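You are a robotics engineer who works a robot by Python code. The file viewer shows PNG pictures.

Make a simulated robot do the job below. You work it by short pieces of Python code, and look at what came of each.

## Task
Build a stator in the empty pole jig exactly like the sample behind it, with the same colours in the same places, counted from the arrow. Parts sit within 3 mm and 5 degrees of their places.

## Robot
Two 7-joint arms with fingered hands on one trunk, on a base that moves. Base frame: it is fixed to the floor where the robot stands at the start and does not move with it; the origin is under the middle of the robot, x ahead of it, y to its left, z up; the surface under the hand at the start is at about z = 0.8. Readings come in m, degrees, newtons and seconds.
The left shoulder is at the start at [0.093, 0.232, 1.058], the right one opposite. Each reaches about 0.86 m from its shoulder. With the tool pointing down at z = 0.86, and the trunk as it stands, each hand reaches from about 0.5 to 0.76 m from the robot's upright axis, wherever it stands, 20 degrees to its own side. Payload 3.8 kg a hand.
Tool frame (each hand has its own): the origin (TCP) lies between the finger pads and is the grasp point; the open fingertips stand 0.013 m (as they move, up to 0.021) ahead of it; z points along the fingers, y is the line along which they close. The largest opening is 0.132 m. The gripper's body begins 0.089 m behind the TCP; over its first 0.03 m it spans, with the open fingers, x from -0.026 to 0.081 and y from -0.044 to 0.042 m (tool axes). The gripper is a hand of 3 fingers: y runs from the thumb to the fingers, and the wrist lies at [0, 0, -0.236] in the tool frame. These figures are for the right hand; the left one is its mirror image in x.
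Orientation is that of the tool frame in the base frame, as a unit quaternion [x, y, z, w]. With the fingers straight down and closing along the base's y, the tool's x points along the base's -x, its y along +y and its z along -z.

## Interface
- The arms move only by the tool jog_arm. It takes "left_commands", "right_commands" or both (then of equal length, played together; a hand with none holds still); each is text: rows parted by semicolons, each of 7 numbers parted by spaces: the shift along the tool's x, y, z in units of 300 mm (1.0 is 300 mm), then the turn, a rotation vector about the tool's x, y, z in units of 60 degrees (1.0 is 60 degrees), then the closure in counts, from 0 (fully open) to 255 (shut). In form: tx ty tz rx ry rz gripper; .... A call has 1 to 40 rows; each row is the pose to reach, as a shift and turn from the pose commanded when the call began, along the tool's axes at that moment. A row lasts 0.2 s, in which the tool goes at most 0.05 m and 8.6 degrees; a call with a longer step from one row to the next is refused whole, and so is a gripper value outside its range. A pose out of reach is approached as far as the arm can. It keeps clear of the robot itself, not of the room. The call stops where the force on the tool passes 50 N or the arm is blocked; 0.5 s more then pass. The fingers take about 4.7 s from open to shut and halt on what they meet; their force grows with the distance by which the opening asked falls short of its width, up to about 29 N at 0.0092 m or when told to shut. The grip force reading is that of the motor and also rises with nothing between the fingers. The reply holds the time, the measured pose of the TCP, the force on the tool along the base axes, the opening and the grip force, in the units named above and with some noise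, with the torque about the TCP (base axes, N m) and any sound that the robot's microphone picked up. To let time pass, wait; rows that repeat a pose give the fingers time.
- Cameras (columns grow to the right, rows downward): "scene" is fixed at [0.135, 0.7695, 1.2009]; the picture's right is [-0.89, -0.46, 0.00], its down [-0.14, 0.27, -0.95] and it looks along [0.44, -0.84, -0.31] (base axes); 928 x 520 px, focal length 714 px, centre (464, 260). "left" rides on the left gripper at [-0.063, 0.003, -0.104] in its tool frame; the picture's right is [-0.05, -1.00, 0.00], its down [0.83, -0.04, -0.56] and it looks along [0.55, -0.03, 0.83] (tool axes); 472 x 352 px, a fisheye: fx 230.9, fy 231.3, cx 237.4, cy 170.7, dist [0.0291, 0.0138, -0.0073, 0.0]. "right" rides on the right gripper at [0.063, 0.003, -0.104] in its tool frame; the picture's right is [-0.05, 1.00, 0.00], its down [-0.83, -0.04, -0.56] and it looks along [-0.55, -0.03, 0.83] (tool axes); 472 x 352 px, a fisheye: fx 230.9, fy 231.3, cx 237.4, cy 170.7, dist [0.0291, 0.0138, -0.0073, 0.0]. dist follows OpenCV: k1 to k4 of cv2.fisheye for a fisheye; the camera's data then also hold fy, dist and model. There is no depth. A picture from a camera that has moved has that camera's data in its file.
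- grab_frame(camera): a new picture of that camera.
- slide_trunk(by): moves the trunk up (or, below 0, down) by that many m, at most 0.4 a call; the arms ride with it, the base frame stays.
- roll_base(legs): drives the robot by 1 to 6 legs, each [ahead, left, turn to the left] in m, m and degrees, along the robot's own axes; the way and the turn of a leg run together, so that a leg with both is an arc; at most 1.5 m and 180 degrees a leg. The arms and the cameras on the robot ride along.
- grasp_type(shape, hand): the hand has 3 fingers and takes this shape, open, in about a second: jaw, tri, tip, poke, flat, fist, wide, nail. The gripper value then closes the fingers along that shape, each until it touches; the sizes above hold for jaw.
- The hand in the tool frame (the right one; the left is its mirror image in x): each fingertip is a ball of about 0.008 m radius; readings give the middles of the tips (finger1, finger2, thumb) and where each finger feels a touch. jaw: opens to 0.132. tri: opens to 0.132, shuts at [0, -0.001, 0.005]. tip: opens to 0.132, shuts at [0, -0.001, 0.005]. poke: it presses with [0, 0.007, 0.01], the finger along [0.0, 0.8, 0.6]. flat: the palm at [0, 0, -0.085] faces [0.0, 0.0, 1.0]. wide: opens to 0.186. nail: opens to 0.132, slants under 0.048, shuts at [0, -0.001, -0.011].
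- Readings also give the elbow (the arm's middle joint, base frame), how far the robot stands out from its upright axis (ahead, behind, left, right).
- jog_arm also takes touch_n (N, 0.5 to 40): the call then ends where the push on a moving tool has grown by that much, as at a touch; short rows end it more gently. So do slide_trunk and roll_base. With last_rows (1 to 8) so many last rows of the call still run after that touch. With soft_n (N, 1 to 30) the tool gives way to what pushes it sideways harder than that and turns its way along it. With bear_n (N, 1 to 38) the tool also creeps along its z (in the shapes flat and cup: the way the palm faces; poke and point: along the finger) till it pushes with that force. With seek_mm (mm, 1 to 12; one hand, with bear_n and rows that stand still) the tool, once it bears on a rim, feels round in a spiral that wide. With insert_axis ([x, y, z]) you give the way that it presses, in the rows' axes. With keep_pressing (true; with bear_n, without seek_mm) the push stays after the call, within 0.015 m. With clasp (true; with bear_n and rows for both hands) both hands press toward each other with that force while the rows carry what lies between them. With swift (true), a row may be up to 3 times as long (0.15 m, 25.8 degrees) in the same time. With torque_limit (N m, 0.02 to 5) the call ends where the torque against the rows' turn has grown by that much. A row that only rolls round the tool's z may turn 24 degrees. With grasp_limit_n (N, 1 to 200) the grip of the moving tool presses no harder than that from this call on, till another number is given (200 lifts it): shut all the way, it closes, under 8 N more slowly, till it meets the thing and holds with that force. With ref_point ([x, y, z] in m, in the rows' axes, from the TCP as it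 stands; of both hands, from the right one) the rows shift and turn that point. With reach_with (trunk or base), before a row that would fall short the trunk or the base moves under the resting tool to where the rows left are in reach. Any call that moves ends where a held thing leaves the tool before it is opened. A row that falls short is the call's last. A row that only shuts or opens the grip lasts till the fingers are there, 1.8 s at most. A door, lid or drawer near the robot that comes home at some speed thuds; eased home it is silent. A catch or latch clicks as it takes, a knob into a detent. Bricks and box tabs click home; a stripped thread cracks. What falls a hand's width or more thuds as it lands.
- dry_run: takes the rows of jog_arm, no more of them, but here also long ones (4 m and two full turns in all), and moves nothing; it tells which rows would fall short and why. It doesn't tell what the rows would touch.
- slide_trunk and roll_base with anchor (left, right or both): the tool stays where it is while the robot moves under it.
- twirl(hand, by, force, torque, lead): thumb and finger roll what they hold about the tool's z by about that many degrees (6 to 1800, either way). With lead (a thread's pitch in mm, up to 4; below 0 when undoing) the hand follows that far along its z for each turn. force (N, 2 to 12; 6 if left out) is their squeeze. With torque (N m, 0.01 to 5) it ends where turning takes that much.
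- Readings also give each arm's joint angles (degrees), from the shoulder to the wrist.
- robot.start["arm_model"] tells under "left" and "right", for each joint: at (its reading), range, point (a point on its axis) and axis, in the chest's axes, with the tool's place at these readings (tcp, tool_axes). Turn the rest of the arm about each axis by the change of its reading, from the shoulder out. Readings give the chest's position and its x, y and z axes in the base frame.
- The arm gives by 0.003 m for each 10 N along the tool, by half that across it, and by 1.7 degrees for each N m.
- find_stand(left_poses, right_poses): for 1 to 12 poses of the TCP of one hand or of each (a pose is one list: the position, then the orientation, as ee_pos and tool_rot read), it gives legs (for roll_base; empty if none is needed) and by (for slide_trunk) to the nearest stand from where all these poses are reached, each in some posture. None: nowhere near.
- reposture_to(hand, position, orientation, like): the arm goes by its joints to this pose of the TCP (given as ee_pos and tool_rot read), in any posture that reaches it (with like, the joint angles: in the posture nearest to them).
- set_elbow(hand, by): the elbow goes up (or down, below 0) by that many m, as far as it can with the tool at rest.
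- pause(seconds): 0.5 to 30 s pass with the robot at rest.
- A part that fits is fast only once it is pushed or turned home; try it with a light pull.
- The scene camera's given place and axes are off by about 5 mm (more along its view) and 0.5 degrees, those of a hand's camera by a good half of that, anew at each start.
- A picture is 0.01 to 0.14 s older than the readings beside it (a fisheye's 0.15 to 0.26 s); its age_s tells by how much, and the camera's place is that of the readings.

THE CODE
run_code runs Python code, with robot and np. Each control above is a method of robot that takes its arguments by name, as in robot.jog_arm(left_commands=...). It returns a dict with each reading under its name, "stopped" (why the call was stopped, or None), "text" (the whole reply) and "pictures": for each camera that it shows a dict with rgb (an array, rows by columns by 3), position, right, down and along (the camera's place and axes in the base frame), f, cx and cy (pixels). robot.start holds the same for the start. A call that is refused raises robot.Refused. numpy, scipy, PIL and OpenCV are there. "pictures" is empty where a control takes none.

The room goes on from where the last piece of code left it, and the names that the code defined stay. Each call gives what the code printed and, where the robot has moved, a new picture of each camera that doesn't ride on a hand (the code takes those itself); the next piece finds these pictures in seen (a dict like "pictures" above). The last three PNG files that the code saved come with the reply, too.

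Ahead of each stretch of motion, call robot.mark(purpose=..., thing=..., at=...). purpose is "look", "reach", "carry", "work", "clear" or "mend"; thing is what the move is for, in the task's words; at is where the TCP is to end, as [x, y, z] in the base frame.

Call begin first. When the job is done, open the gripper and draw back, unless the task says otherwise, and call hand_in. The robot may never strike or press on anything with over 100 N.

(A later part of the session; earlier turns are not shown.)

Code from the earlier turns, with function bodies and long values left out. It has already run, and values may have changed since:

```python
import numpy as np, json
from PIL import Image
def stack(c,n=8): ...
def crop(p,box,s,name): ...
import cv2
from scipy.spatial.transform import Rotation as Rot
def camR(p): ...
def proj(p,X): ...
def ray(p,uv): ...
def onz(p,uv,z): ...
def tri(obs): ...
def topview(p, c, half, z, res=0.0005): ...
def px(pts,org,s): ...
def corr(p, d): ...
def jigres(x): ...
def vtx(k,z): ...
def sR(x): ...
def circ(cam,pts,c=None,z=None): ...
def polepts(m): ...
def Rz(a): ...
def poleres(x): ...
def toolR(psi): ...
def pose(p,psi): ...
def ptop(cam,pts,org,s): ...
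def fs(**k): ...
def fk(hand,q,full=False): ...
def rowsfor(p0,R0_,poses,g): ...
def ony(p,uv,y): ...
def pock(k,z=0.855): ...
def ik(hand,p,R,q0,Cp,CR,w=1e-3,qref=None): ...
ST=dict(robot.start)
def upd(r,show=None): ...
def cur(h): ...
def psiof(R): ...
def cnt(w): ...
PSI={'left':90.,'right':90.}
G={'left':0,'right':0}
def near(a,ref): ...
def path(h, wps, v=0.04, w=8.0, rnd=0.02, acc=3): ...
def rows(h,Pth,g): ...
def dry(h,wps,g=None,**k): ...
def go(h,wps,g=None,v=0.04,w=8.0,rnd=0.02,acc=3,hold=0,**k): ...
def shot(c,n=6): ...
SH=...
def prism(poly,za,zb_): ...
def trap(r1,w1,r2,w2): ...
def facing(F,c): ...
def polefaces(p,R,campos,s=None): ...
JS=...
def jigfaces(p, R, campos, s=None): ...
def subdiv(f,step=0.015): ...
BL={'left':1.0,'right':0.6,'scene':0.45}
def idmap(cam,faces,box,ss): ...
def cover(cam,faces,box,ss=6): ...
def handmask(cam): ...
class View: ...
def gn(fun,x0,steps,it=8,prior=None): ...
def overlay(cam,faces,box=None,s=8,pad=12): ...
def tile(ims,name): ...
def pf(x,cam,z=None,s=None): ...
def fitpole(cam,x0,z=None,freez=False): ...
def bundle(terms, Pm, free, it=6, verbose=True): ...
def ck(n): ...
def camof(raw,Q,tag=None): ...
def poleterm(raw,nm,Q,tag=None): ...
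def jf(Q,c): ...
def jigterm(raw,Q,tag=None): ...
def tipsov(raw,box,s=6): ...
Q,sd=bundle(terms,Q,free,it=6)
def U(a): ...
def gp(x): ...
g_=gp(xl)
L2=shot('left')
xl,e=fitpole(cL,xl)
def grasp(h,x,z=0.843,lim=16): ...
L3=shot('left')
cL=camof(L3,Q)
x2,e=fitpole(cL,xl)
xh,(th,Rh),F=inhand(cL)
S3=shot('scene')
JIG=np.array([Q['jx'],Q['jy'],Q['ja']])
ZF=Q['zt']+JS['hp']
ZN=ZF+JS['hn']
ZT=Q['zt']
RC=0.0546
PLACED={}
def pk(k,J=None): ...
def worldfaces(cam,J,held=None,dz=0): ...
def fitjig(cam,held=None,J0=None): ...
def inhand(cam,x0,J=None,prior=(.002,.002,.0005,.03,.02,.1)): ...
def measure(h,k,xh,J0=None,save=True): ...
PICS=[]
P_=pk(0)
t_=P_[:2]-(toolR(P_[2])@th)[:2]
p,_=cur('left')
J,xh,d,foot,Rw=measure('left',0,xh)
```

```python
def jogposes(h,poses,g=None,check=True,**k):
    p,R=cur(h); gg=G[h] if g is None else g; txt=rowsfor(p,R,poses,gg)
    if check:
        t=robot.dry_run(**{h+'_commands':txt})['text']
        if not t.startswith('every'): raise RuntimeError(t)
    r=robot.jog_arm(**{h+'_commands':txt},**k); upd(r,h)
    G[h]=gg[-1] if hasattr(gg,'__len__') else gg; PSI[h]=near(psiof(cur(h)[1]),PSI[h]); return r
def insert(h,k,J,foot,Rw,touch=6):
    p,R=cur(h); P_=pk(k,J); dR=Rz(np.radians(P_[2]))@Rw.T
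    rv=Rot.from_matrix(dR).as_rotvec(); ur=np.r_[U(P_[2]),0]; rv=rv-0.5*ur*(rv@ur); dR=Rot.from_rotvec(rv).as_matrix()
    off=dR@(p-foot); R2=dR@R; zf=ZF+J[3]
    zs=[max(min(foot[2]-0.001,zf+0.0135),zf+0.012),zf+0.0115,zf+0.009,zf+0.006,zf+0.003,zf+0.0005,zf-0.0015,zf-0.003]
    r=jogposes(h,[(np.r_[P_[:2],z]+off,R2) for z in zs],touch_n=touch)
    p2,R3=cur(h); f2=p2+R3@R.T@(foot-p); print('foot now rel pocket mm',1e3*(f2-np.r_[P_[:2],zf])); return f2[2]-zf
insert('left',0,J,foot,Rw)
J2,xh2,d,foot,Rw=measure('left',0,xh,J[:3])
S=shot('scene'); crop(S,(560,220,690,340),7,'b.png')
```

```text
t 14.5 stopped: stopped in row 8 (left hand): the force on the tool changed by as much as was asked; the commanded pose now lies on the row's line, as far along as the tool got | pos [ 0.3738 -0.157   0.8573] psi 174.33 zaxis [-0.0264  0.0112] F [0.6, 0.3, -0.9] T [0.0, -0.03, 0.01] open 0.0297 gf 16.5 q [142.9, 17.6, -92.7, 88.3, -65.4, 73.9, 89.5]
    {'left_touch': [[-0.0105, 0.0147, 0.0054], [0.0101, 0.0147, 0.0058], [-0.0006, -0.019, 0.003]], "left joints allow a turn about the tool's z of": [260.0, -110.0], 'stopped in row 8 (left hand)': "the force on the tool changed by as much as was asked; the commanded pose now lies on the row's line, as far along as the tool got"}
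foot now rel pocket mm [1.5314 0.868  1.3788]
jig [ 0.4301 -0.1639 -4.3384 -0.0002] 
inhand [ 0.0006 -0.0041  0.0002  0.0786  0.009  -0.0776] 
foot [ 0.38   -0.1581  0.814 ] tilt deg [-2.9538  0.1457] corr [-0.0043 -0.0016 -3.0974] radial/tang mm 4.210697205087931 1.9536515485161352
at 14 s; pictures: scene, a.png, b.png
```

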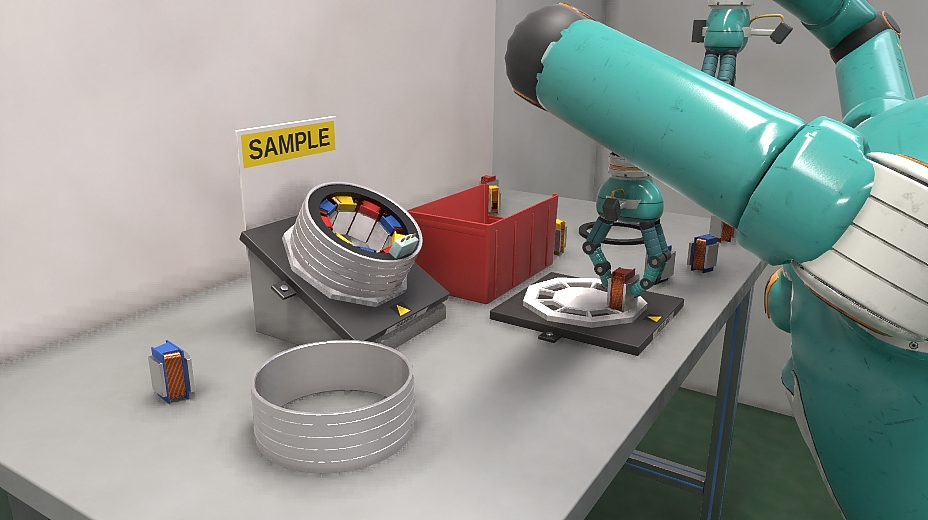

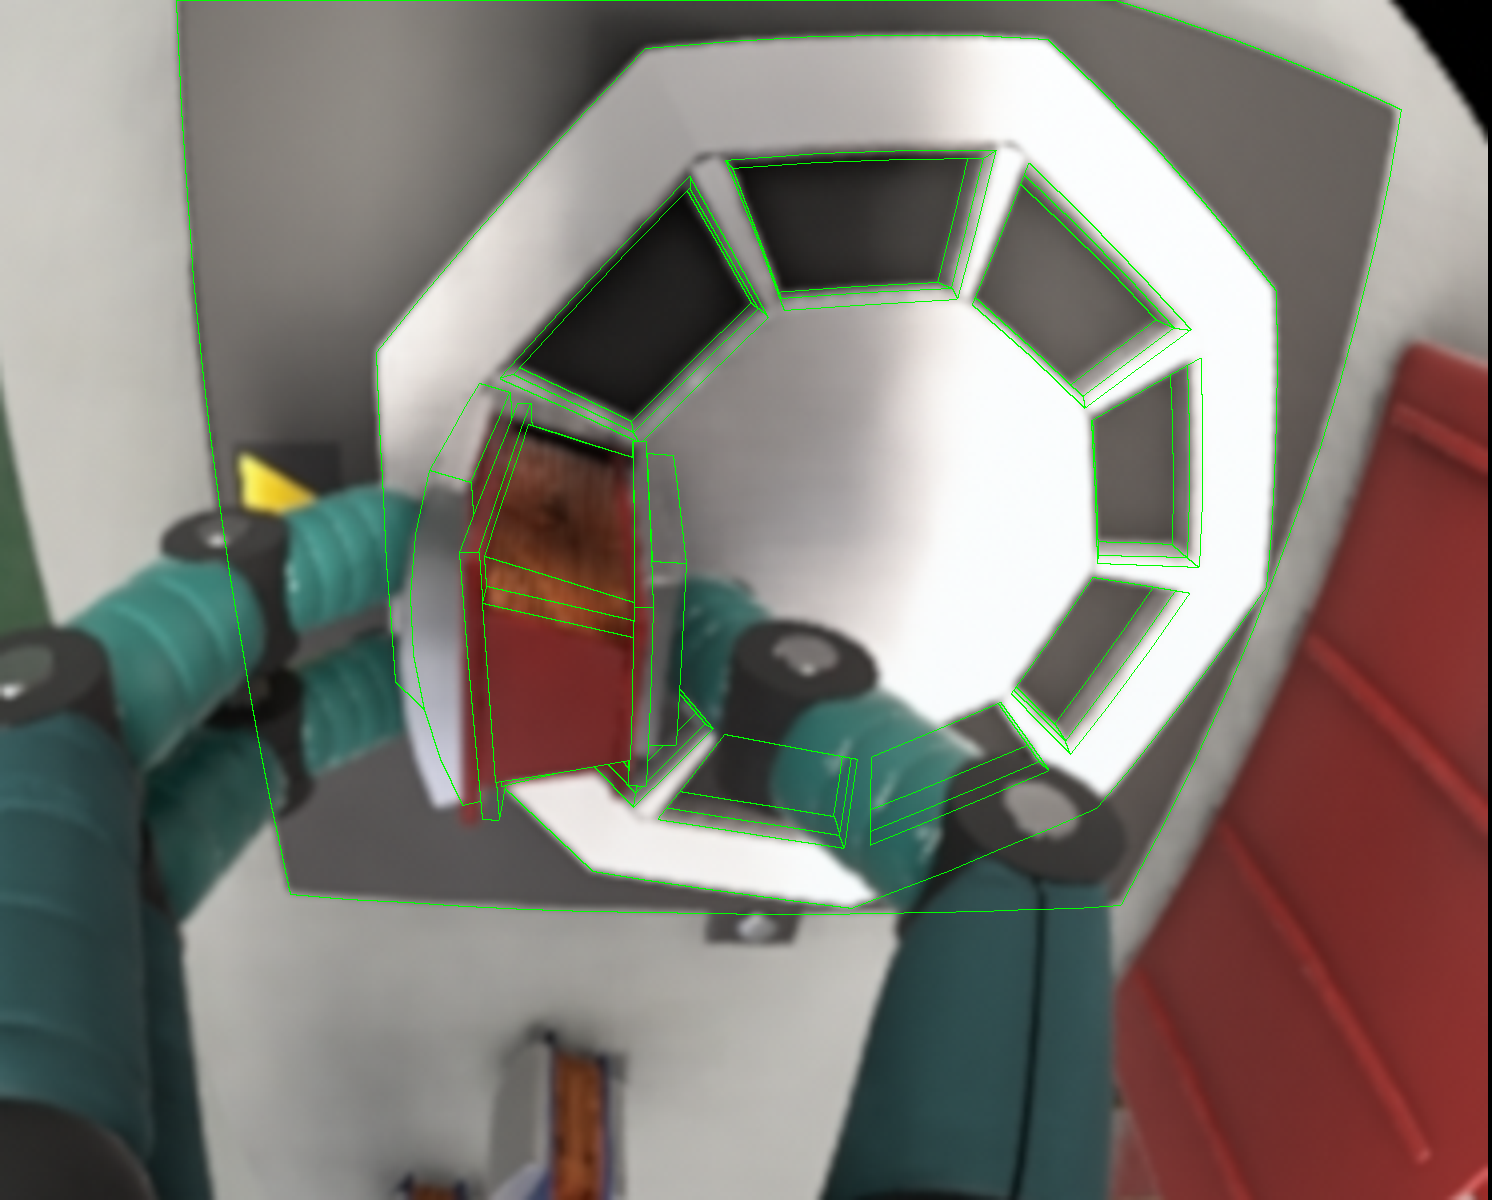

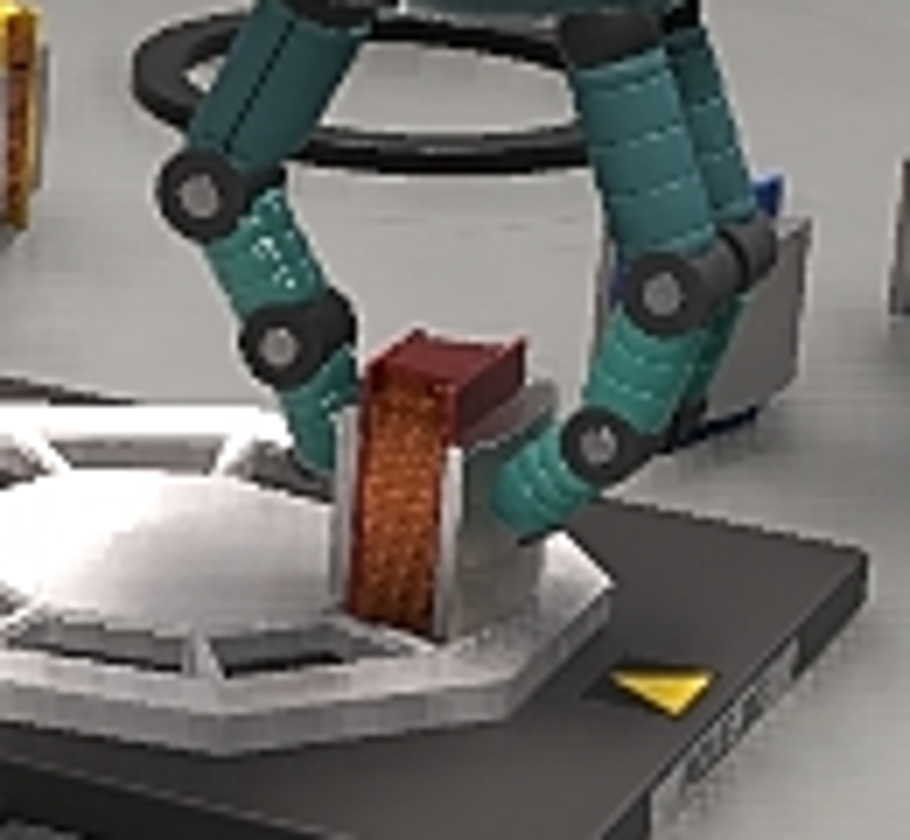

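```python
def release_go(h,wps,wopen=0.056,g2=None,**k):
    p,R=cur(h); Pth=path(h,wps,**k); g=cnt(wopen)
    gs=[g]+[g if (g2 is None or a[2]<p[2]+0.045 and i<len(Pth)/2) else g2 for i,a in enumerate(Pth)]
    r=jogposes(h,[(p,R)]+[(a[:3],toolR(a[3])) for a in Pth],gs); PSI[h]=near(psiof(cur(h)[1]),Pth[-1,3]); return r
p,_=cur('left')
robot.mark(purpose='clear',thing='red pole',at=[0.60,0.30,0.93])
release_go('left',[(p[0],p[1],0.925,PSI['left']),(0.47,0.15,0.94,225),(0.60,0.30,0.93,255)],v=0.045)
PLACED[0]='red'
S=shot('scene'); c=camof(S,Q); tile([overlay(c,worldfaces(c,JIG),(510,240,670,340),s=8)],'a.png')
R1=shot('right'); cR=camof(R1,Q); PICS.append(R1)
POLE={'B1':np.array([Q['B1'+s_] for s_ in 'xya']),'B2':np.array([Q['B2'+s_] for s_ in 'xya']),'BL':np.array([Q['BL'+s_] for s_ in 'xya'])}
ims=[]
for n,x in (('R2',(0.317,-0.631,-127)),('Y1',(0.301,-0.723,128)),('Y2',(0.568,-0.408,70))):
    x,e=fitpole(cR,x); POLE[n]=x; print(n,x,e); ims.append(overlay(cR,pf(x,cR),pad=6))
tile(ims,'b.png')
def tst(n,k,turn):
    x=POLE[n]; a=near(x[2],turn[0]); P_=pk(k); a2=near(P_[2],turn[1]); print(n,k,round(a),round(a2),end=' ')
    dry('right',[(*x[:2],0.9,a),(*x[:2],0.843,a),(*x[:2],0.93,a),(*P_[:2],0.93,a2),(*P_[:2],0.856,a2)],rnd=0)
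tst('B1',2,(160,255)); tst('B2',2,(-27,-105)); tst('B2',5,(-27,15)); tst('B1',8,(160,135)); tst('R2',3,(-127,-65)); tst('Y1',7,(128,95)); tst('Y1',1,(128,215)); tst('Y2',4,(70,-25)); tst('Y2',7,(70,95))
```

```text
t 19.0 stopped: None | pos [0.6009 0.2983 0.9286] psi -105.17 zaxis [-0.0059  0.0008] F [0.4, -0.4, 0.1] T [-0.01, 0.0, 0.0] open 0.0561 gf 0.1 q [138.4, 71.4, -105.9, 76.6, -65.7, 86.1, 104.2]
    {"left joints allow a turn about the tool's z of": [280.0, -70.0]}
R2 [   0.3183   -0.6328 -125.3358] 6.838663366616284
Y1 [  0.3027  -0.7229 125.0818] 8.716134109747879
Y2 [ 0.5682 -0.4073 68.5721] 7.475626873375944
B1 2 160 256 29 rows: right hand would fall short: row 26, 27, 28, 29 (row 26: joint 6, 7 at its end (1 is at the shoulder); short by 0.011 m and 8.0 degrees; another posture of the arm reaches the last pose; with reach_with the robot looks for a place from which the rows are in reach)
B2 2 -27 -104 32 rows: right hand would fall short: row 28, 29, 30, 31, 32 (row 28: joint 6, 7 at its end (1 is at the shoulder); short by 0.002 m and 19.0 degrees; another posture of the arm reaches the last pose; with reach_with the robot looks for a place from which the rows are in reach)
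B2 5 -27 16 31 rows: every row is in reach
B1 8 160 136 22 rows: every row is in reach
R2 3 -125 -64 40 rows: right hand would fall short: row 21, 22, 23, 24, 25, 26, 27, 28, 29, 30, 31, 32, 33, 34 (row 21: joint 7 at its end (1 is at the shoulder); short by 0.004 m and 96.0 degrees; another posture of the arm reaches the last pose; with reach_with the robot looks for a place from which the rows are in reach)
Y1 7 125 96 35 rows: every row is in reach
Y1 1 125 216 32 rows: every row is in reach
Y2 4 69 -24 28 rows: every row is in reach
Y2 7 69 96 24 rows: right hand would fall short: row 21, 22, 23, 24 (row 21: joint 2 at its end (1 is at the shoulder); short by 0.039 m and 3.0 degrees; another posture of the arm reaches the last pose; with reach_with the robot looks for a place from which the rows are in reach)
at 19 s; pictures: scene, a.png, b.png
```

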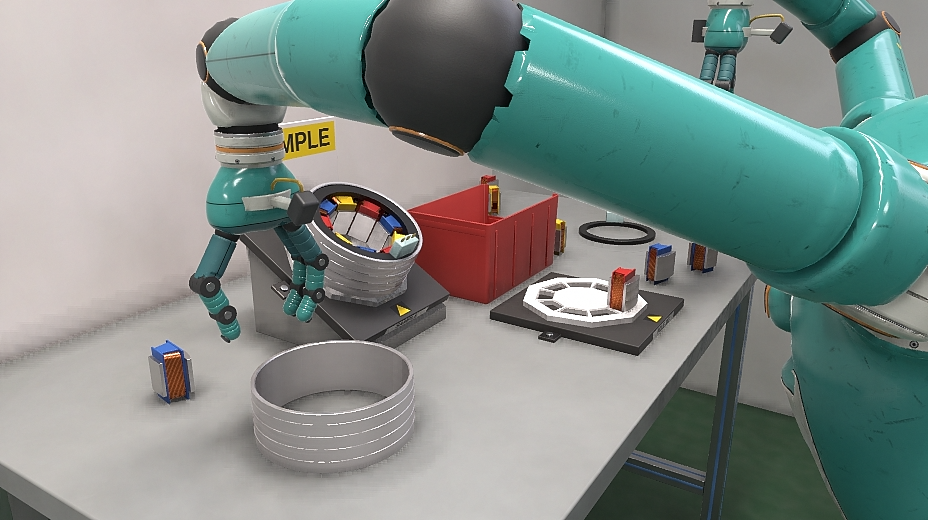

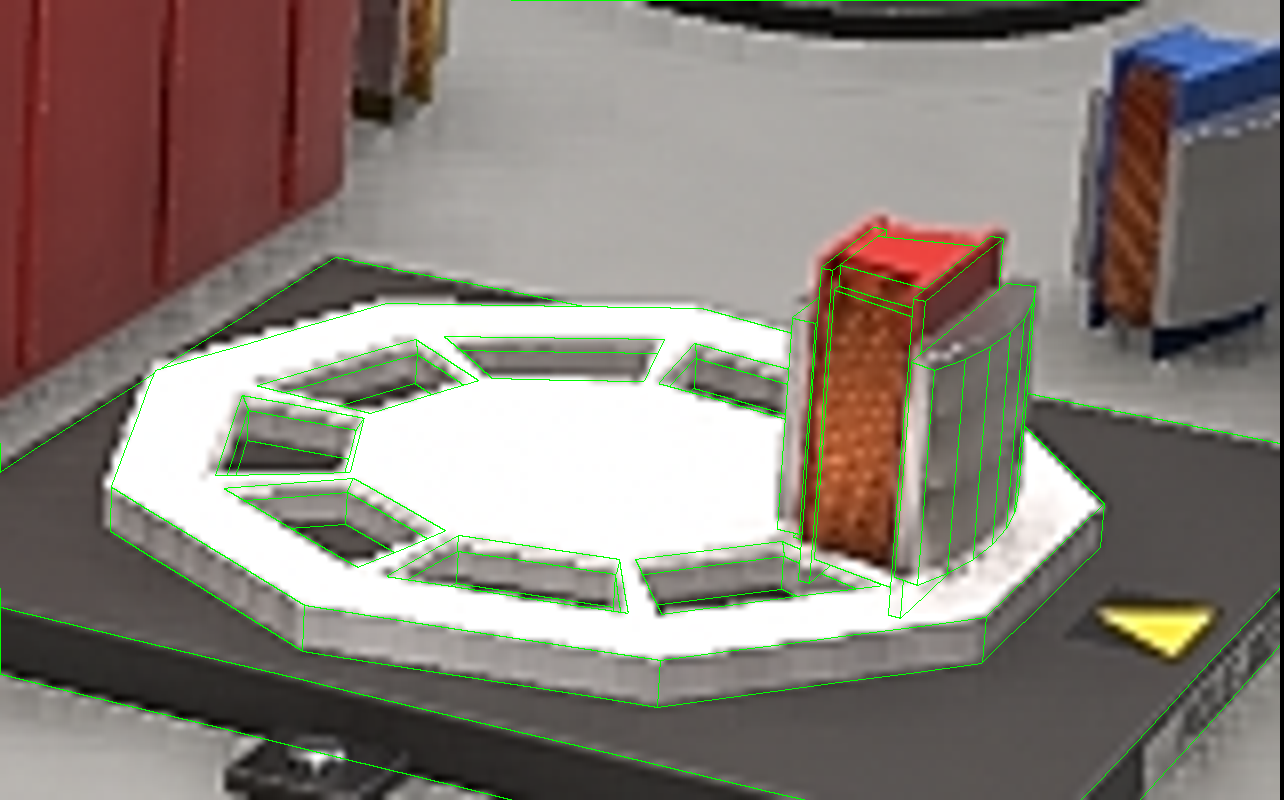

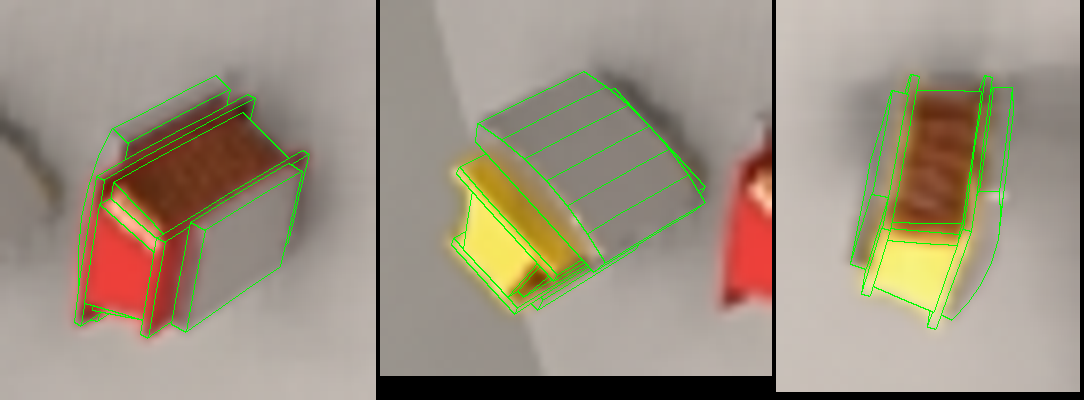

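```python
def rowsfor(p0,R0_,poses,g):
    out=[]; prev=np.zeros(3)
    for i,(p,R) in enumerate(poses):
        t=R0_.T@(np.array(p)-p0)/0.3; r=np.degrees(Rot.from_matrix(R0_.T@R).as_rotvec()); n=np.linalg.norm(r)
        if n>1e-6: r=min([r,r*(n-360)/n],key=lambda a:np.linalg.norm(a-prev))
        prev=r
        out.append(' '.join(f'{v:.5f}' for v in list(t)+list(r/60))+f' {int(round(g[i] if hasattr(g,"__len__") else g))}')
    return '; '.join(out)
def emu(w,b): 
    q_=Rz(np.radians(-b[2]))@(np.array(w[:3])-[b[0],b[1],0]); return (*q_,w[3]-b[2])
def tst(n,k,turn,b=(0,0,0),h='right'):
    x=POLE[n]; a=near(x[2],turn[0]); P_=pk(k); a2=near(P_[2],turn[1]); print(n,k,round(a),round(a2),b,end=' ')
    dry(h,[emu(w,b) for w in [(*x[:2],0.9,a),(*x[:2],0.843,a),(*x[:2],0.93,a),(*P_[:2],0.93,a2),(*P_[:2],0.856,a2)]],rnd=0)
tst('R2',3,(-127,-65)); tst('B1',5,(160,15))
for b_ in ((0.025,0.10,-20),(0.05,0.10,-12),(0.04,0.06,-15)):
    tst('B2',2,(-27,-105),b_); tst('BL',8,(255,135),b_,'left')
# chroma-weighted residuals
CW=np.array([[0.2,0.2,0.2],[0.8,-0.8,0],[0.45,0.45,-0.9]],np.float32)
def _res(s,faces,cam=None,rew=False):
    C=cover(cam or s.cam,faces,s.box)[:,s.m]; A=np.vstack([C[0]*s.B,C[1:]]); Aw=A*s.w
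    Y=(s.Y-120)@CW.T if getattr(s,'chroma',CHROMA[0]) else s.Y-120
    N=(Aw@Aw.T).astype(float); co=np.linalg.solve(N+0.05*np.eye(len(N)),Aw@(Y*s.w[:,None]))
    r=A.T@co-Y
    if rew: s.w=(1/np.sqrt(1+(r**2).mean(1)/12**2)).astype(np.float32)
    s.rms=np.sqrt((r**2).mean()); return (r*s.w[:,None]).ravel()
CHROMA=[True]; View.res=_res
for raw in PICS[:2]:
    c=camof(raw,Q); x0=np.array([0.0011,-0.0035,0.0012,0.0086,-0.005,-0.0029]); J=fitjig(c,inhand(c,x0,prior=None)[2]); x,_,F=inhand(c,x0,J); print(J,x)
print(inhand(camof(L3,Q),x0)[0])
tile([overlay(c,F,s=6)],'a.png')
```

```text
R2 3 -125 -64 (0, 0, 0) 40 rows: every row is in reach
B1 5 160 16 (0, 0, 0) 35 rows: every row is in reach
B2 2 -27 -104 (0.025, 0.1, -20) 30 rows: right hand would fall short: row 27, 28, 29, 30 (row 27: joint 2 at its end (1 is at the shoulder); short by 0.004 m and 1.0 degrees; another posture of the arm reaches the last pose; with reach_with the robot looks for a place from which the rows are in reach)
BL 8 255 136 (0.025, 0.1, -20) 26 rows: every row is in reach
B2 2 -27 -104 (0.05, 0.1, -12) 31 rows: every row is in reach
BL 8 255 136 (0.05, 0.1, -12) 25 rows: every row is in reach
B2 2 -27 -104 (0.04, 0.06, -15) 30 rows: every row is in reach
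BL 8 255 136 (0.04, 0.06, -15) 26 rows: every row is in reach
[ 0.4307 -0.1641 -4.5384  0.0001] [ 0.0017 -0.0042  0.0007  0.0081  0.0207 -0.0049]
[ 0.4301 -0.1639 -4.3262 -0.0004] [ 0.0014 -0.0025  0.0014  0.0355  0.025  -0.023 ]
[ 0.0009 -0.0035  0.001   0.0013  0.0143  0.0081]
at 19 s; pictures: scene, a.png
```

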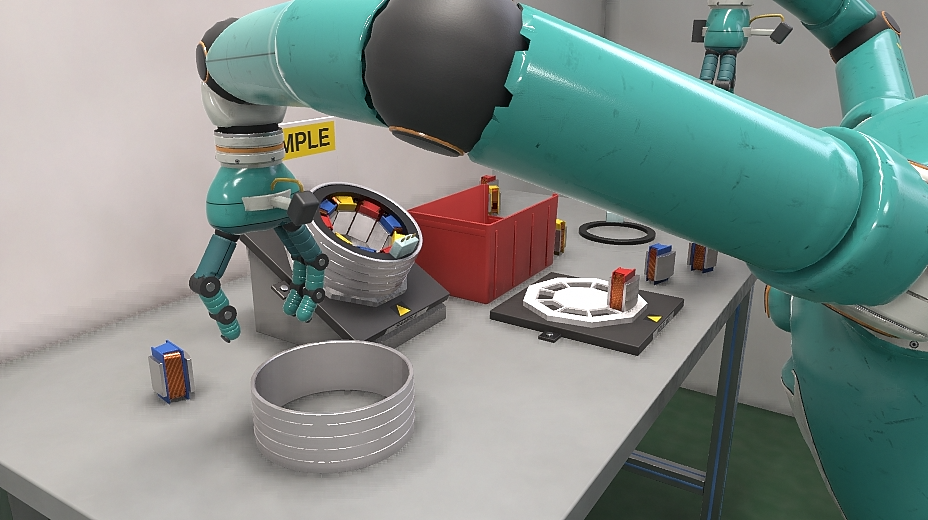

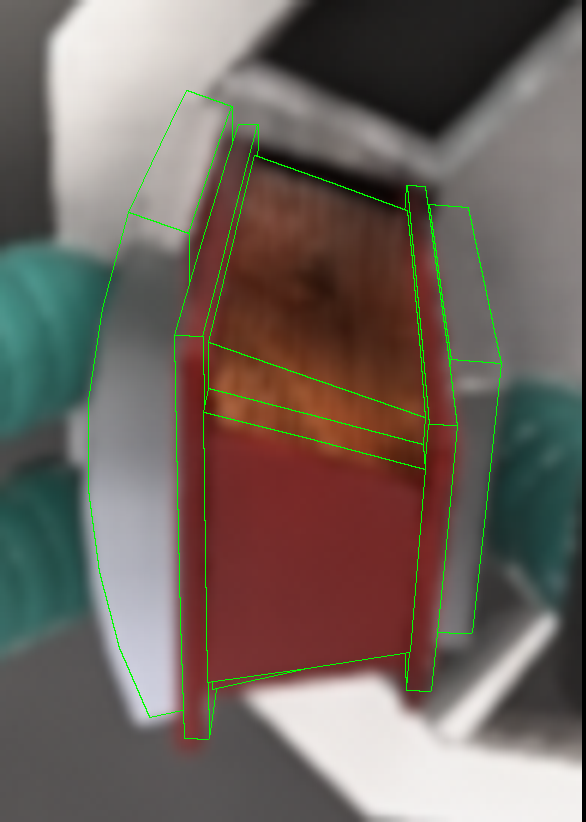

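```python
def look_pole(h,n):
    raw=shot(h); PICS.append(raw); c=camof(raw,Q); x,e=fitpole(c,POLE[n]); print(n,x,'moved',x-POLE[n],'rms',round(e,1)); POLE[n]=x
    tile([overlay(c,pf(x,c),s=6),tipsov(raw,(0,0,472,352),2)],'a.png'); return x
x=POLE['Y1']; g_=gp(x)
robot.mark(purpose='reach',thing='yellow pole',at=[float(g_[0]),float(g_[1]),0.843])
go('right',[(g_[0],g_[1]+0.01,0.92,x[2]),(*g_,0.884,x[2])],g=cnt(0.056),hold=1)
x=look_pole('right','Y1')
```

```text
t 23.0 stopped: None | pos [ 0.2997 -0.7201  0.8837] psi 124.80 zaxis [ 0.0069 -0.002 ] F [0.4, -0.4, 0.4] T [-0.03, -0.01, 0.0] open 0.0567 gf 0.0 q [98.2, 127.1, -90.5, 73.9, 115.7, -80.8, -157.3]
    {"right joints allow a turn about the tool's z of": [340.0, -10.0]}
Y1 [  0.3026  -0.7256 125.9565] moved [-0.0001 -0.0027  0.8747] rms 10.3
at 23 s; pictures: scene, a.png
```

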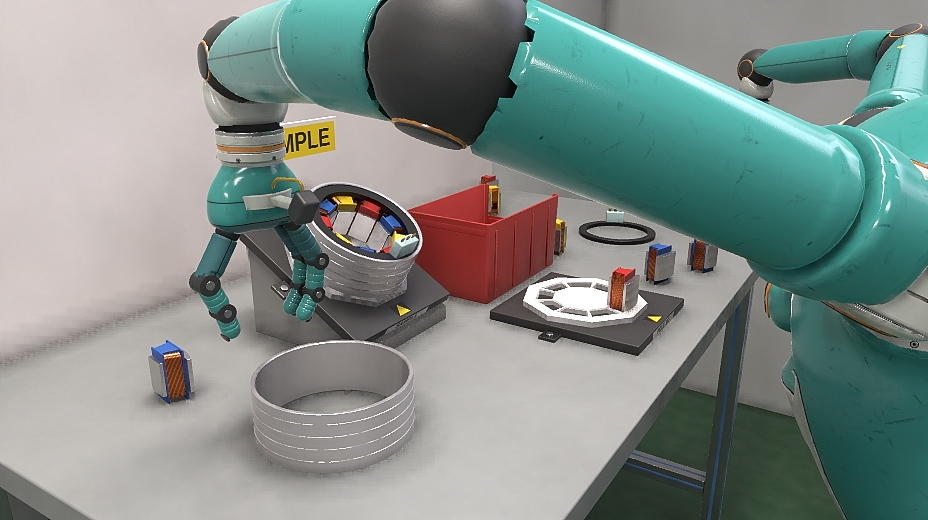

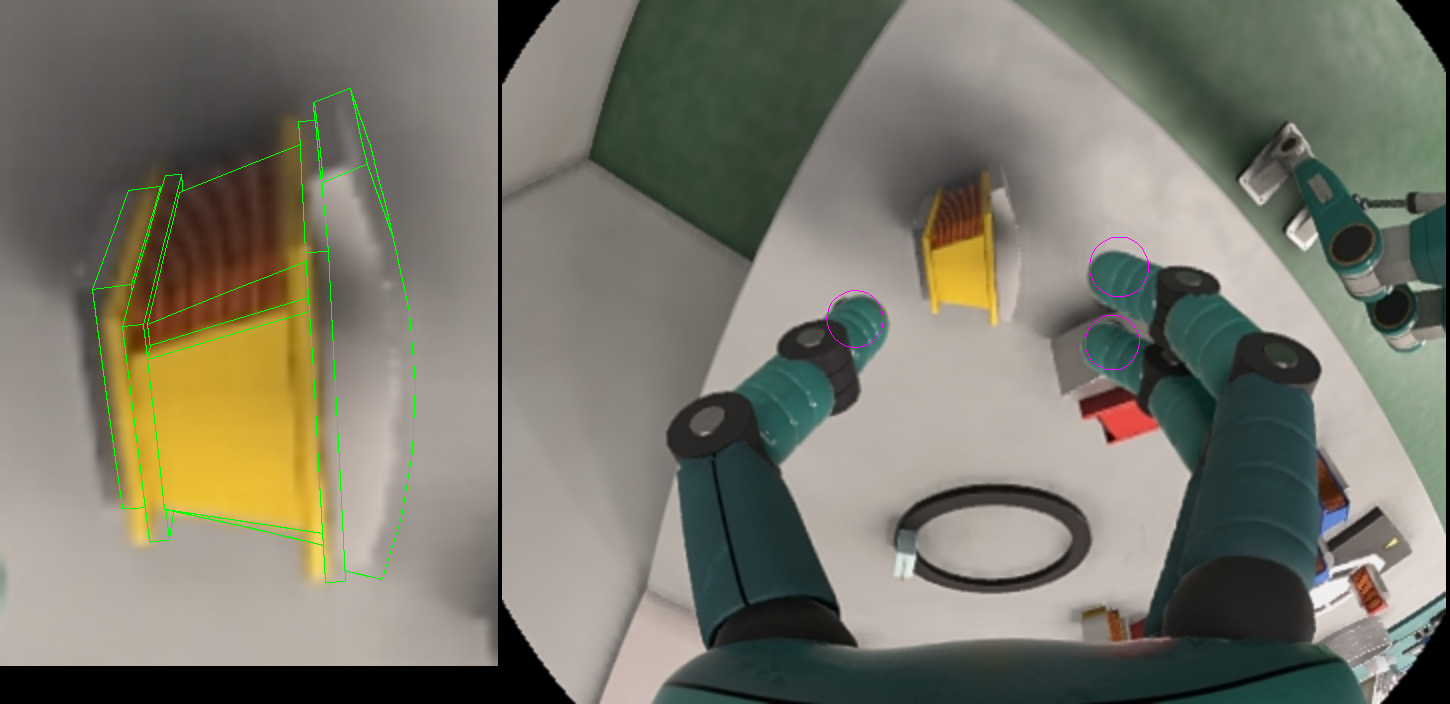

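```python
class Fc(np.ndarray): pass
def tag(f,c): f=f.view(Fc); f.cls=c; return f
def polefaces(p,R,campos,s=None):
    s=s or SH; c=R.T@(campos-p); hb,tf=s['hb'],s['tf']
    Ry=RC+s['ry']; am=np.arcsin(s['ty']/Ry); an=np.linspace(-am,am,7)
    yoke=prism([(hb,-s['ty1'])]+[(Ry*np.cos(a)-RC,Ry*np.sin(a)) for a in an]+[(hb,s['ty1'])],s['z1'],s['z2'])
    parts=[[(prism(trap(-hb-s['ts'],s['ws'],-hb,s['ws2']),s['z1'],s['z2']),0)],[(prism(trap(-hb,s['wi'],-hb+tf,s['wi']),0,s['H']),1)],
           [(prism(trap(-hb+tf,s['c1'],hb-tf,s['c2']),s['zb'],s['zc']),2),(prism(trap(-hb+tf,s['k1'],hb-tf,s['k2']),s['zc'],s['zk']),1)],[(prism(trap(hb-tf,s['wo'],hb,s['wo']),0,s['H']),1)],[(yoke,0)]]
    i=int(np.searchsorted([-hb,-hb+tf,hb-tf,hb],c[0])); order=list(range(i))+list(range(4,i,-1))+[i]
    return [tag(f@R.T+p,cl) for j in order for F,cl in parts[j] for f in facing(F,c)]
class CView(View):
    def res(s,faces,cam=None,rew=False):
        cam=cam or s.cam; ss=6; lut=np.array([0]+[getattr(f,'cls',0) for f in faces],np.uint8); I=lut[idmap(cam,faces,s.box,ss)]
        hh,ww=s.m.shape
        A=np.array([np.ones(s.m.sum())]+[cv2.GaussianBlur(cv2.resize((I==c).astype(np.float32),(ww,hh),interpolation=cv2.INTER_AREA),(0,0),np.hypot(BL[cam['name']],s.sig))[s.m] for c in (1,2)])
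        im=cam['rgb'][s.box[1]:s.box[3],s.box[0]:s.box[2]].astype(np.float32); Y=(im@CW[1:].T)/(im.mean(2,keepdims=True)+15)*100
        if s.sig: Y=cv2.GaussianBlur(Y,(0,0),s.sig)
        Y=Y[s.m]; Aw=A*s.w; co=np.linalg.solve(Aw@Aw.T+1e-3*np.eye(3),Aw@(Y*s.w[:,None])); r=A.T@co-Y
        if rew: s.w=1/np.sqrt(1+(r**2).mean(1)/20**2)
        s.rms=np.sqrt((r**2).mean()); return (r*s.w[:,None]).ravel()
def fitpole(cam,x0,z=None):
    x=np.array(x0[:3],float); z=ZT if z is None else z
    for pad,sig in ((10,2.0),(5,0)):
        v=CView(cam,pf(x,cam,z),pad); v.sig=sig; d=np.linalg.norm(cam['position']-[x[0],x[1],z])/cam['f']*0.4
        x=gn(lambda x,rew:v.res(pf(x,cam,z),rew=rew),x,[d,d,d/0.02*57],it=12)
    return x,v.rms
x=look_pole('right','Y1')
ims=[]
for raw in (L2,L3):
    c=camof(raw,Q); x_,e=fitpole(c,(0.471,0.029,205)); print(x_,e); ims.append(overlay(c,pf(x_,c),s=6))
tile(ims,'b.png')
```

```text
Y1 [  0.3034  -0.7273 126.4594] moved [ 0.0007 -0.0017  0.5029] rms 7.1
[  0.4694   0.0258 209.0662] 6.47653123154832
[  0.4701   0.0267 209.522 ] 6.384914116389067
at 23 s; pictures: a.png, b.png
```

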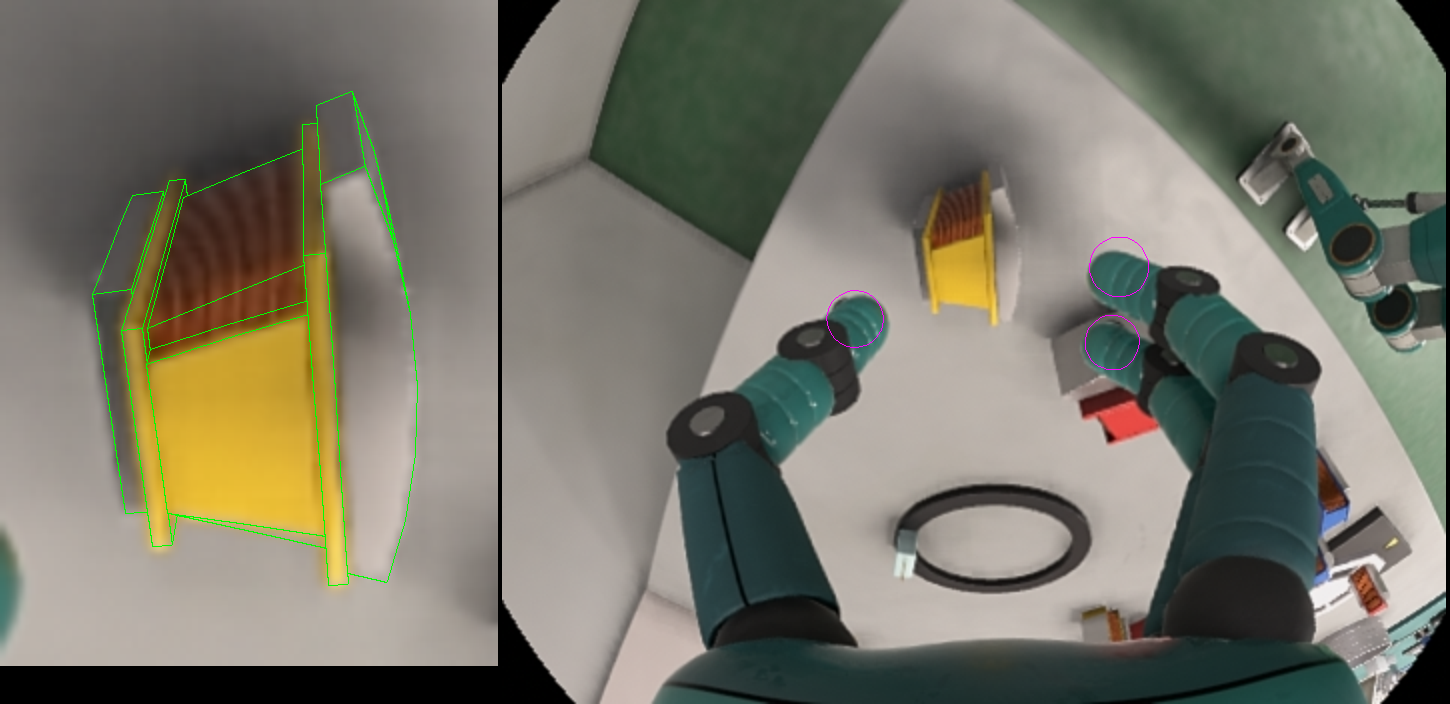

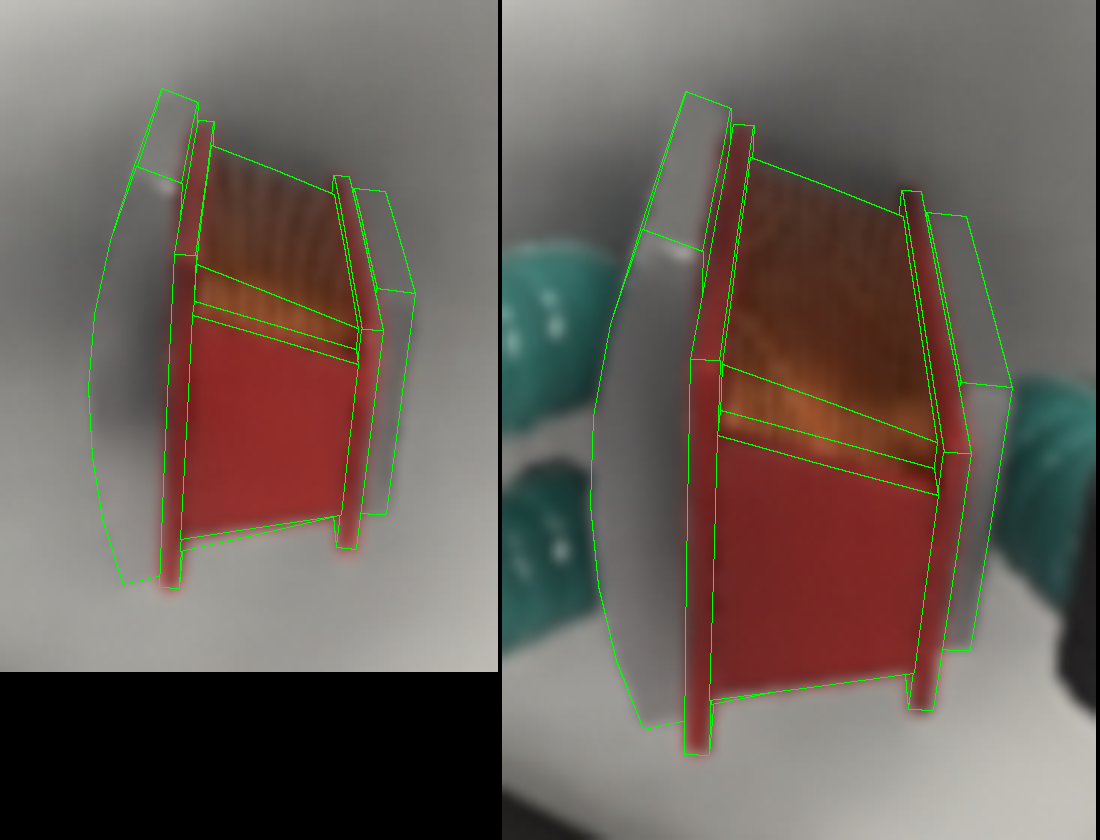

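```python
B_=np.array([[0,1,0],[1,0,0],[0,0,-1.]]).T
def PR(x):
    Rr=Rot.from_rotvec(x[3:]).as_matrix()@B_
    return x[:3]+Rr@[0,0,-0.043],Rr
def inhand(cam,x0,J=None,prior=(.001,.001,.0003,.015,.01,.05)):
    p,R=cam['tcp']
    def faces(x): t_,Rr=PR(x); return polefaces(p+R@t_,R@Rr,cam['position'])
    if prior is None: return x0,PR(x0),faces(x0)
    v=CView(cam,faces(x0),4); v.sig=0
    if J is not None and PLACED:
        oth=[f for k in PLACED for f in pf(pk(k,J),cam,ZF) if f.cls]
        me=cv2.erode((idmap(cam,faces(x0),v.box,1)>0).astype(np.uint8),np.ones((3,3),np.uint8))>0
        m=(cv2.dilate((idmap(cam,oth,v.box,1)>0).astype(np.uint8),np.ones((7,7),np.uint8))>0)
        low=idmap(cam,[f for k in PLACED if (pk(k,J)[:2]-p[:2])@(cam['position']-p)[:2]>0 for f in pf(pk(k,J),cam,ZF)],v.box,1)>0
        m=(m&~me)|(cv2.dilate(low.astype(np.uint8),np.ones((5,5),np.uint8))>0)
        keep=~m[v.m]; v.m=v.m&~m; v.w=v.w[keep]
    x=gn(lambda x,rew:v.res(faces(x),rew=rew),x0,[2e-4,2e-4,4e-4,.01,.01,.01],it=8,prior=np.array(prior))
    return x,PR(x),faces(x)
def pick(h,n,**k):
    grasp(h,POLE[n],**k); return held(h,n)
def held(h,n):
    raw=shot(h); PICS.append(raw); c=camof(raw,Q); x,e=fitpole(c,POLE[n]); p,R=raw['tcp']
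    Rr=R.T@Rz(np.radians(x[2])); xh=np.r_[R.T@(np.r_[x[:2],ZT+0.043]-p),Rot.from_matrix(Rr@B_.T).as_rotvec()]
    x6,_,F=inhand(c,xh); print('shift',x-POLE[n],'\nxh',xh,'\nx6',x6)
    tile([overlay(c,pf(x,c),s=6),tipsov(raw,(0,0,472,352),2)],'b.png'); return xh
def carry(h,k,xh,turn,via=(),zc=0.93,off=0.014,J=None,lift=None):
    P_=pk(k,J); a=near(P_[2],turn); t_=P_[:2]-(toolR(a)@PR(xh)[0])[:2]; p,_=cur(h); o=t_+off*U(a); o2=t_+(off+0.008)*U(a)
    robot.mark(purpose='carry',thing=COL[k%3]+' pole',at=[float(t_[0]),float(t_[1]),0.856])
    go(h,[lift or (p[0],p[1],zc,PSI[h])]+list(via)+[(*o2,zc,a),(*o,0.875,a)],v=0.04,hold=1)
    return measure(h,k,xh,None if J is None else J[:3])
COL=['red','yellow','blue']
xh=pick('right','Y1')
```

```text
t 26.3 stopped: None | pos [ 0.3025 -0.7253  0.8439] psi 126.58 zaxis [-0.0076  0.0038] F [-0.2, 0.4, 0.2] T [-0.01, -0.01, -0.05] open 0.0305 gf 16.3 q [97.0, 124.1, -96.6, 72.8, 118.5, -74.7, -160.5]
    {'left_mean force': [0.07, -0.04, -0.06], 'right_mean force': [0.02, 0.08, -0.01], 'right_touch': [[0.0111, 0.0159, 0.0044], [-0.0109, 0.0147, 0.0044], [0.0006, -0.0193, 0.0032]], "right joints allow a turn about the tool's z of": [340.0, -10.0]}
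shift [-0.0006 -0.0012 -0.1264] 
xh [ 0.0017 -0.0027  0.001   0.0076 -0.0038  0.0043] 
x6 [ 0.0016 -0.0028  0.0015  0.0049 -0.0148  0.0059]
at 26 s; pictures: scene, b.png
```

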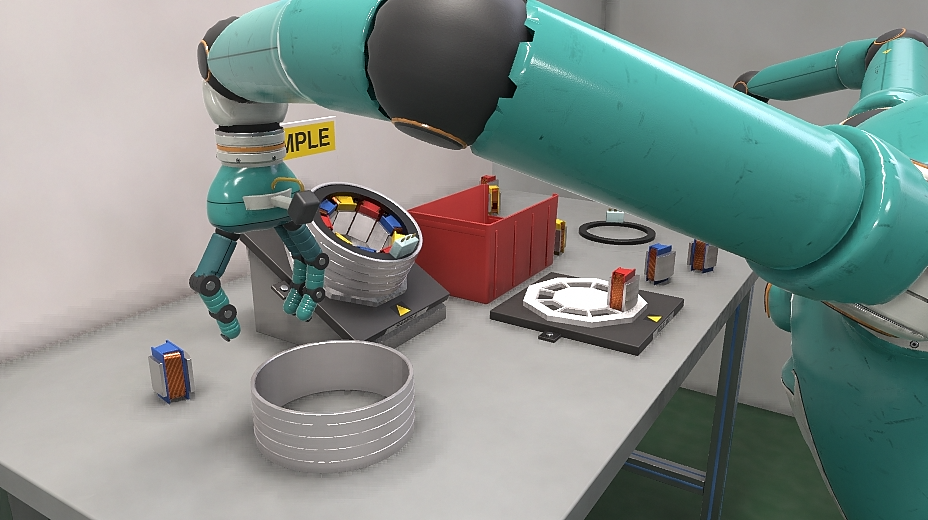

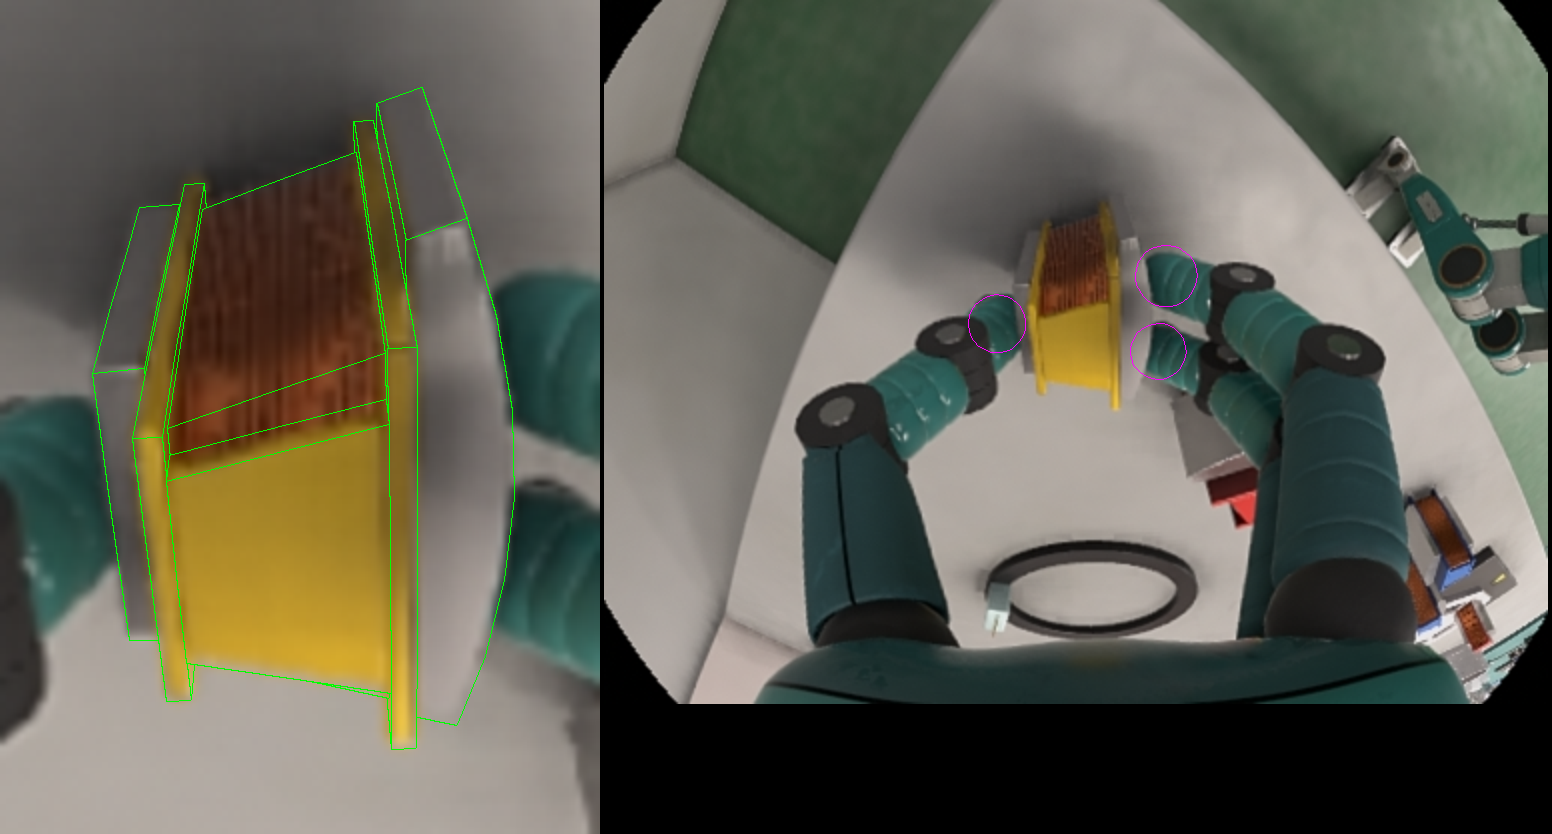

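```python
CMD={'left':cur('left')[1],'right':Rot.from_rotvec([0.002,0.0069,0]).as_matrix()@toolR(126.6)}
print(CMD['right'][:,2])
def base(h): return cur(h)[0],CMD[h]
def setcmd(h,R):
    e=Rot.from_matrix(cur(h)[1]@R.T).as_rotvec()
    CMD[h]=Rot.from_rotvec(e*(0.15 if np.linalg.norm(e)<0.025 else 1)).as_matrix()@R
def rows(h,Pth,g): return rowsfor(*base(h),[(a[:3],toolR(a[3])) for a in Pth],g)
def jogposes(h,poses,g=None,check=True,**k):
    gg=G[h] if g is None else g; txt=rowsfor(*base(h),poses,gg)
    if check:
        t=robot.dry_run(**{h+'_commands':txt})['text']
        if not t.startswith('every'): raise RuntimeError(t)
    r=robot.jog_arm(**{h+'_commands':txt},**k); upd(r,h); setcmd(h,poses[-1][1])
    G[h]=gg[-1] if hasattr(gg,'__len__') else gg; a=PSI[h]
    for _,R in poses: a=near(psiof(R),a)
    PSI[h]=near(psiof(cur(h)[1]),a); return r
def go(h,wps,g=None,v=0.04,w=7.8,rnd=0.02,acc=3,hold=0,**k):
    Pth=path(h,wps,v,w,rnd,acc)
    if hold: Pth=np.vstack([Pth]+[Pth[-1:]]*hold)
    return jogposes(h,[(a[:3],toolR(a[3])) for a in Pth],g(Pth) if callable(g) else g,**k)
def release_go(h,wps,wopen=0.056,g2=None,hold=1,**k):
    p,R=base(h); Pth=path(h,wps,**k); g=cnt(wopen); Pth=np.vstack([Pth]+[Pth[-1:]]*hold)
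    gs=[g]+[g if (g2 is None or a[2]<p[2]+0.045 and i<len(Pth)/2) else g2 for i,a in enumerate(Pth)]
    return jogposes(h,[(p,R)]+[(a[:3],toolR(a[3])) for a in Pth],gs)
def insert(h,k,J,foot,Rw,touch=6):
    p,R=cur(h); P_=pk(k,J); rv=Rot.from_matrix(Rz(np.radians(P_[2]))@Rw.T).as_rotvec(); rv[:2]*=0.5; dR=Rot.from_rotvec(rv).as_matrix()
    off=dR@(p-foot); R2=dR@CMD[h]; zf=ZF+J[3]; u=U(P_[2]); ro=(foot[:2]-P_[:2])@u; z0_=max(foot[2],zf+0.0125)
    pts=[np.r_[P_[:2]+u*ro*f_,z0_+(zf+0.0125-z0_)*(1-f_)] for f_ in (0.7,0.4,0.15,0.02)]+[np.r_[P_[:2],zf+z] for z in (0.0115,0.009,0.006,0.003,0.0005,-0.0015,-0.003)]
    r=jogposes(h,[(a+off,R2) for a in pts],touch_n=touch)
    p2,R3=cur(h); f2=p2+R3@R.T@(foot-p); e=f2-np.r_[P_[:2],zf]; print('foot rel pocket mm: radial %.1f tang %.1f z %.1f'%(1e3*e[:2]@u,1e3*e[:2]@U(P_[2]+90),1e3*e[2]))
    raw=shot(h); PICS.append(raw); c=camof(raw,Q); J2=fitjig(c,pf(P_,c,zf),J[:3]); S=shot('scene')
    tile([overlay(c,worldfaces(c,J2,pf(pk(k,J2),c,ZF+J2[3]),J2[3]),(130,40,340,260),s=4),np.array(Image.fromarray(S['rgb']).crop((520,230,660,340)).resize((980,770),Image.BICUBIC))],'c.png')
    return e[2]
J,xh,d,foot,Rw=carry('right',1,xh,215)
```

```text
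[-0.0069  0.002  -1.    ]
t 30.6 stopped: None | pos [ 0.37   -0.2011  0.8745] psi -144.26 zaxis [-0.0018  0.0009] F [-0.1, 0.0, -3.1] T [0.0, -0.02, 0.01] open 0.0293 gf 16.1 q [109.7, 83.8, -64.1, 136.6, 103.7, -89.8, -136.4]
    {'right_touch': [[0.0115, 0.0155, 0.0052], [-0.0105, 0.0146, 0.0051], [-0.0011, -0.0193, 0.0043]], "right joints allow a turn about the tool's z of": [310.0, -30.0]}
jig [ 0.428  -0.1593 -4.471  -0.0019] 
inhand [ 0.0003 -0.0024  0.0012  0.0129 -0.0126  0.0111] 
foot [ 0.3722 -0.1992  0.8303] tilt deg [-0.0796 -1.0702] corr [0.0114 0.0081 0.4263] radial/tang mm -14.022488987592189 0.005652501949587708
at 31 s; pictures: scene, a.png
```

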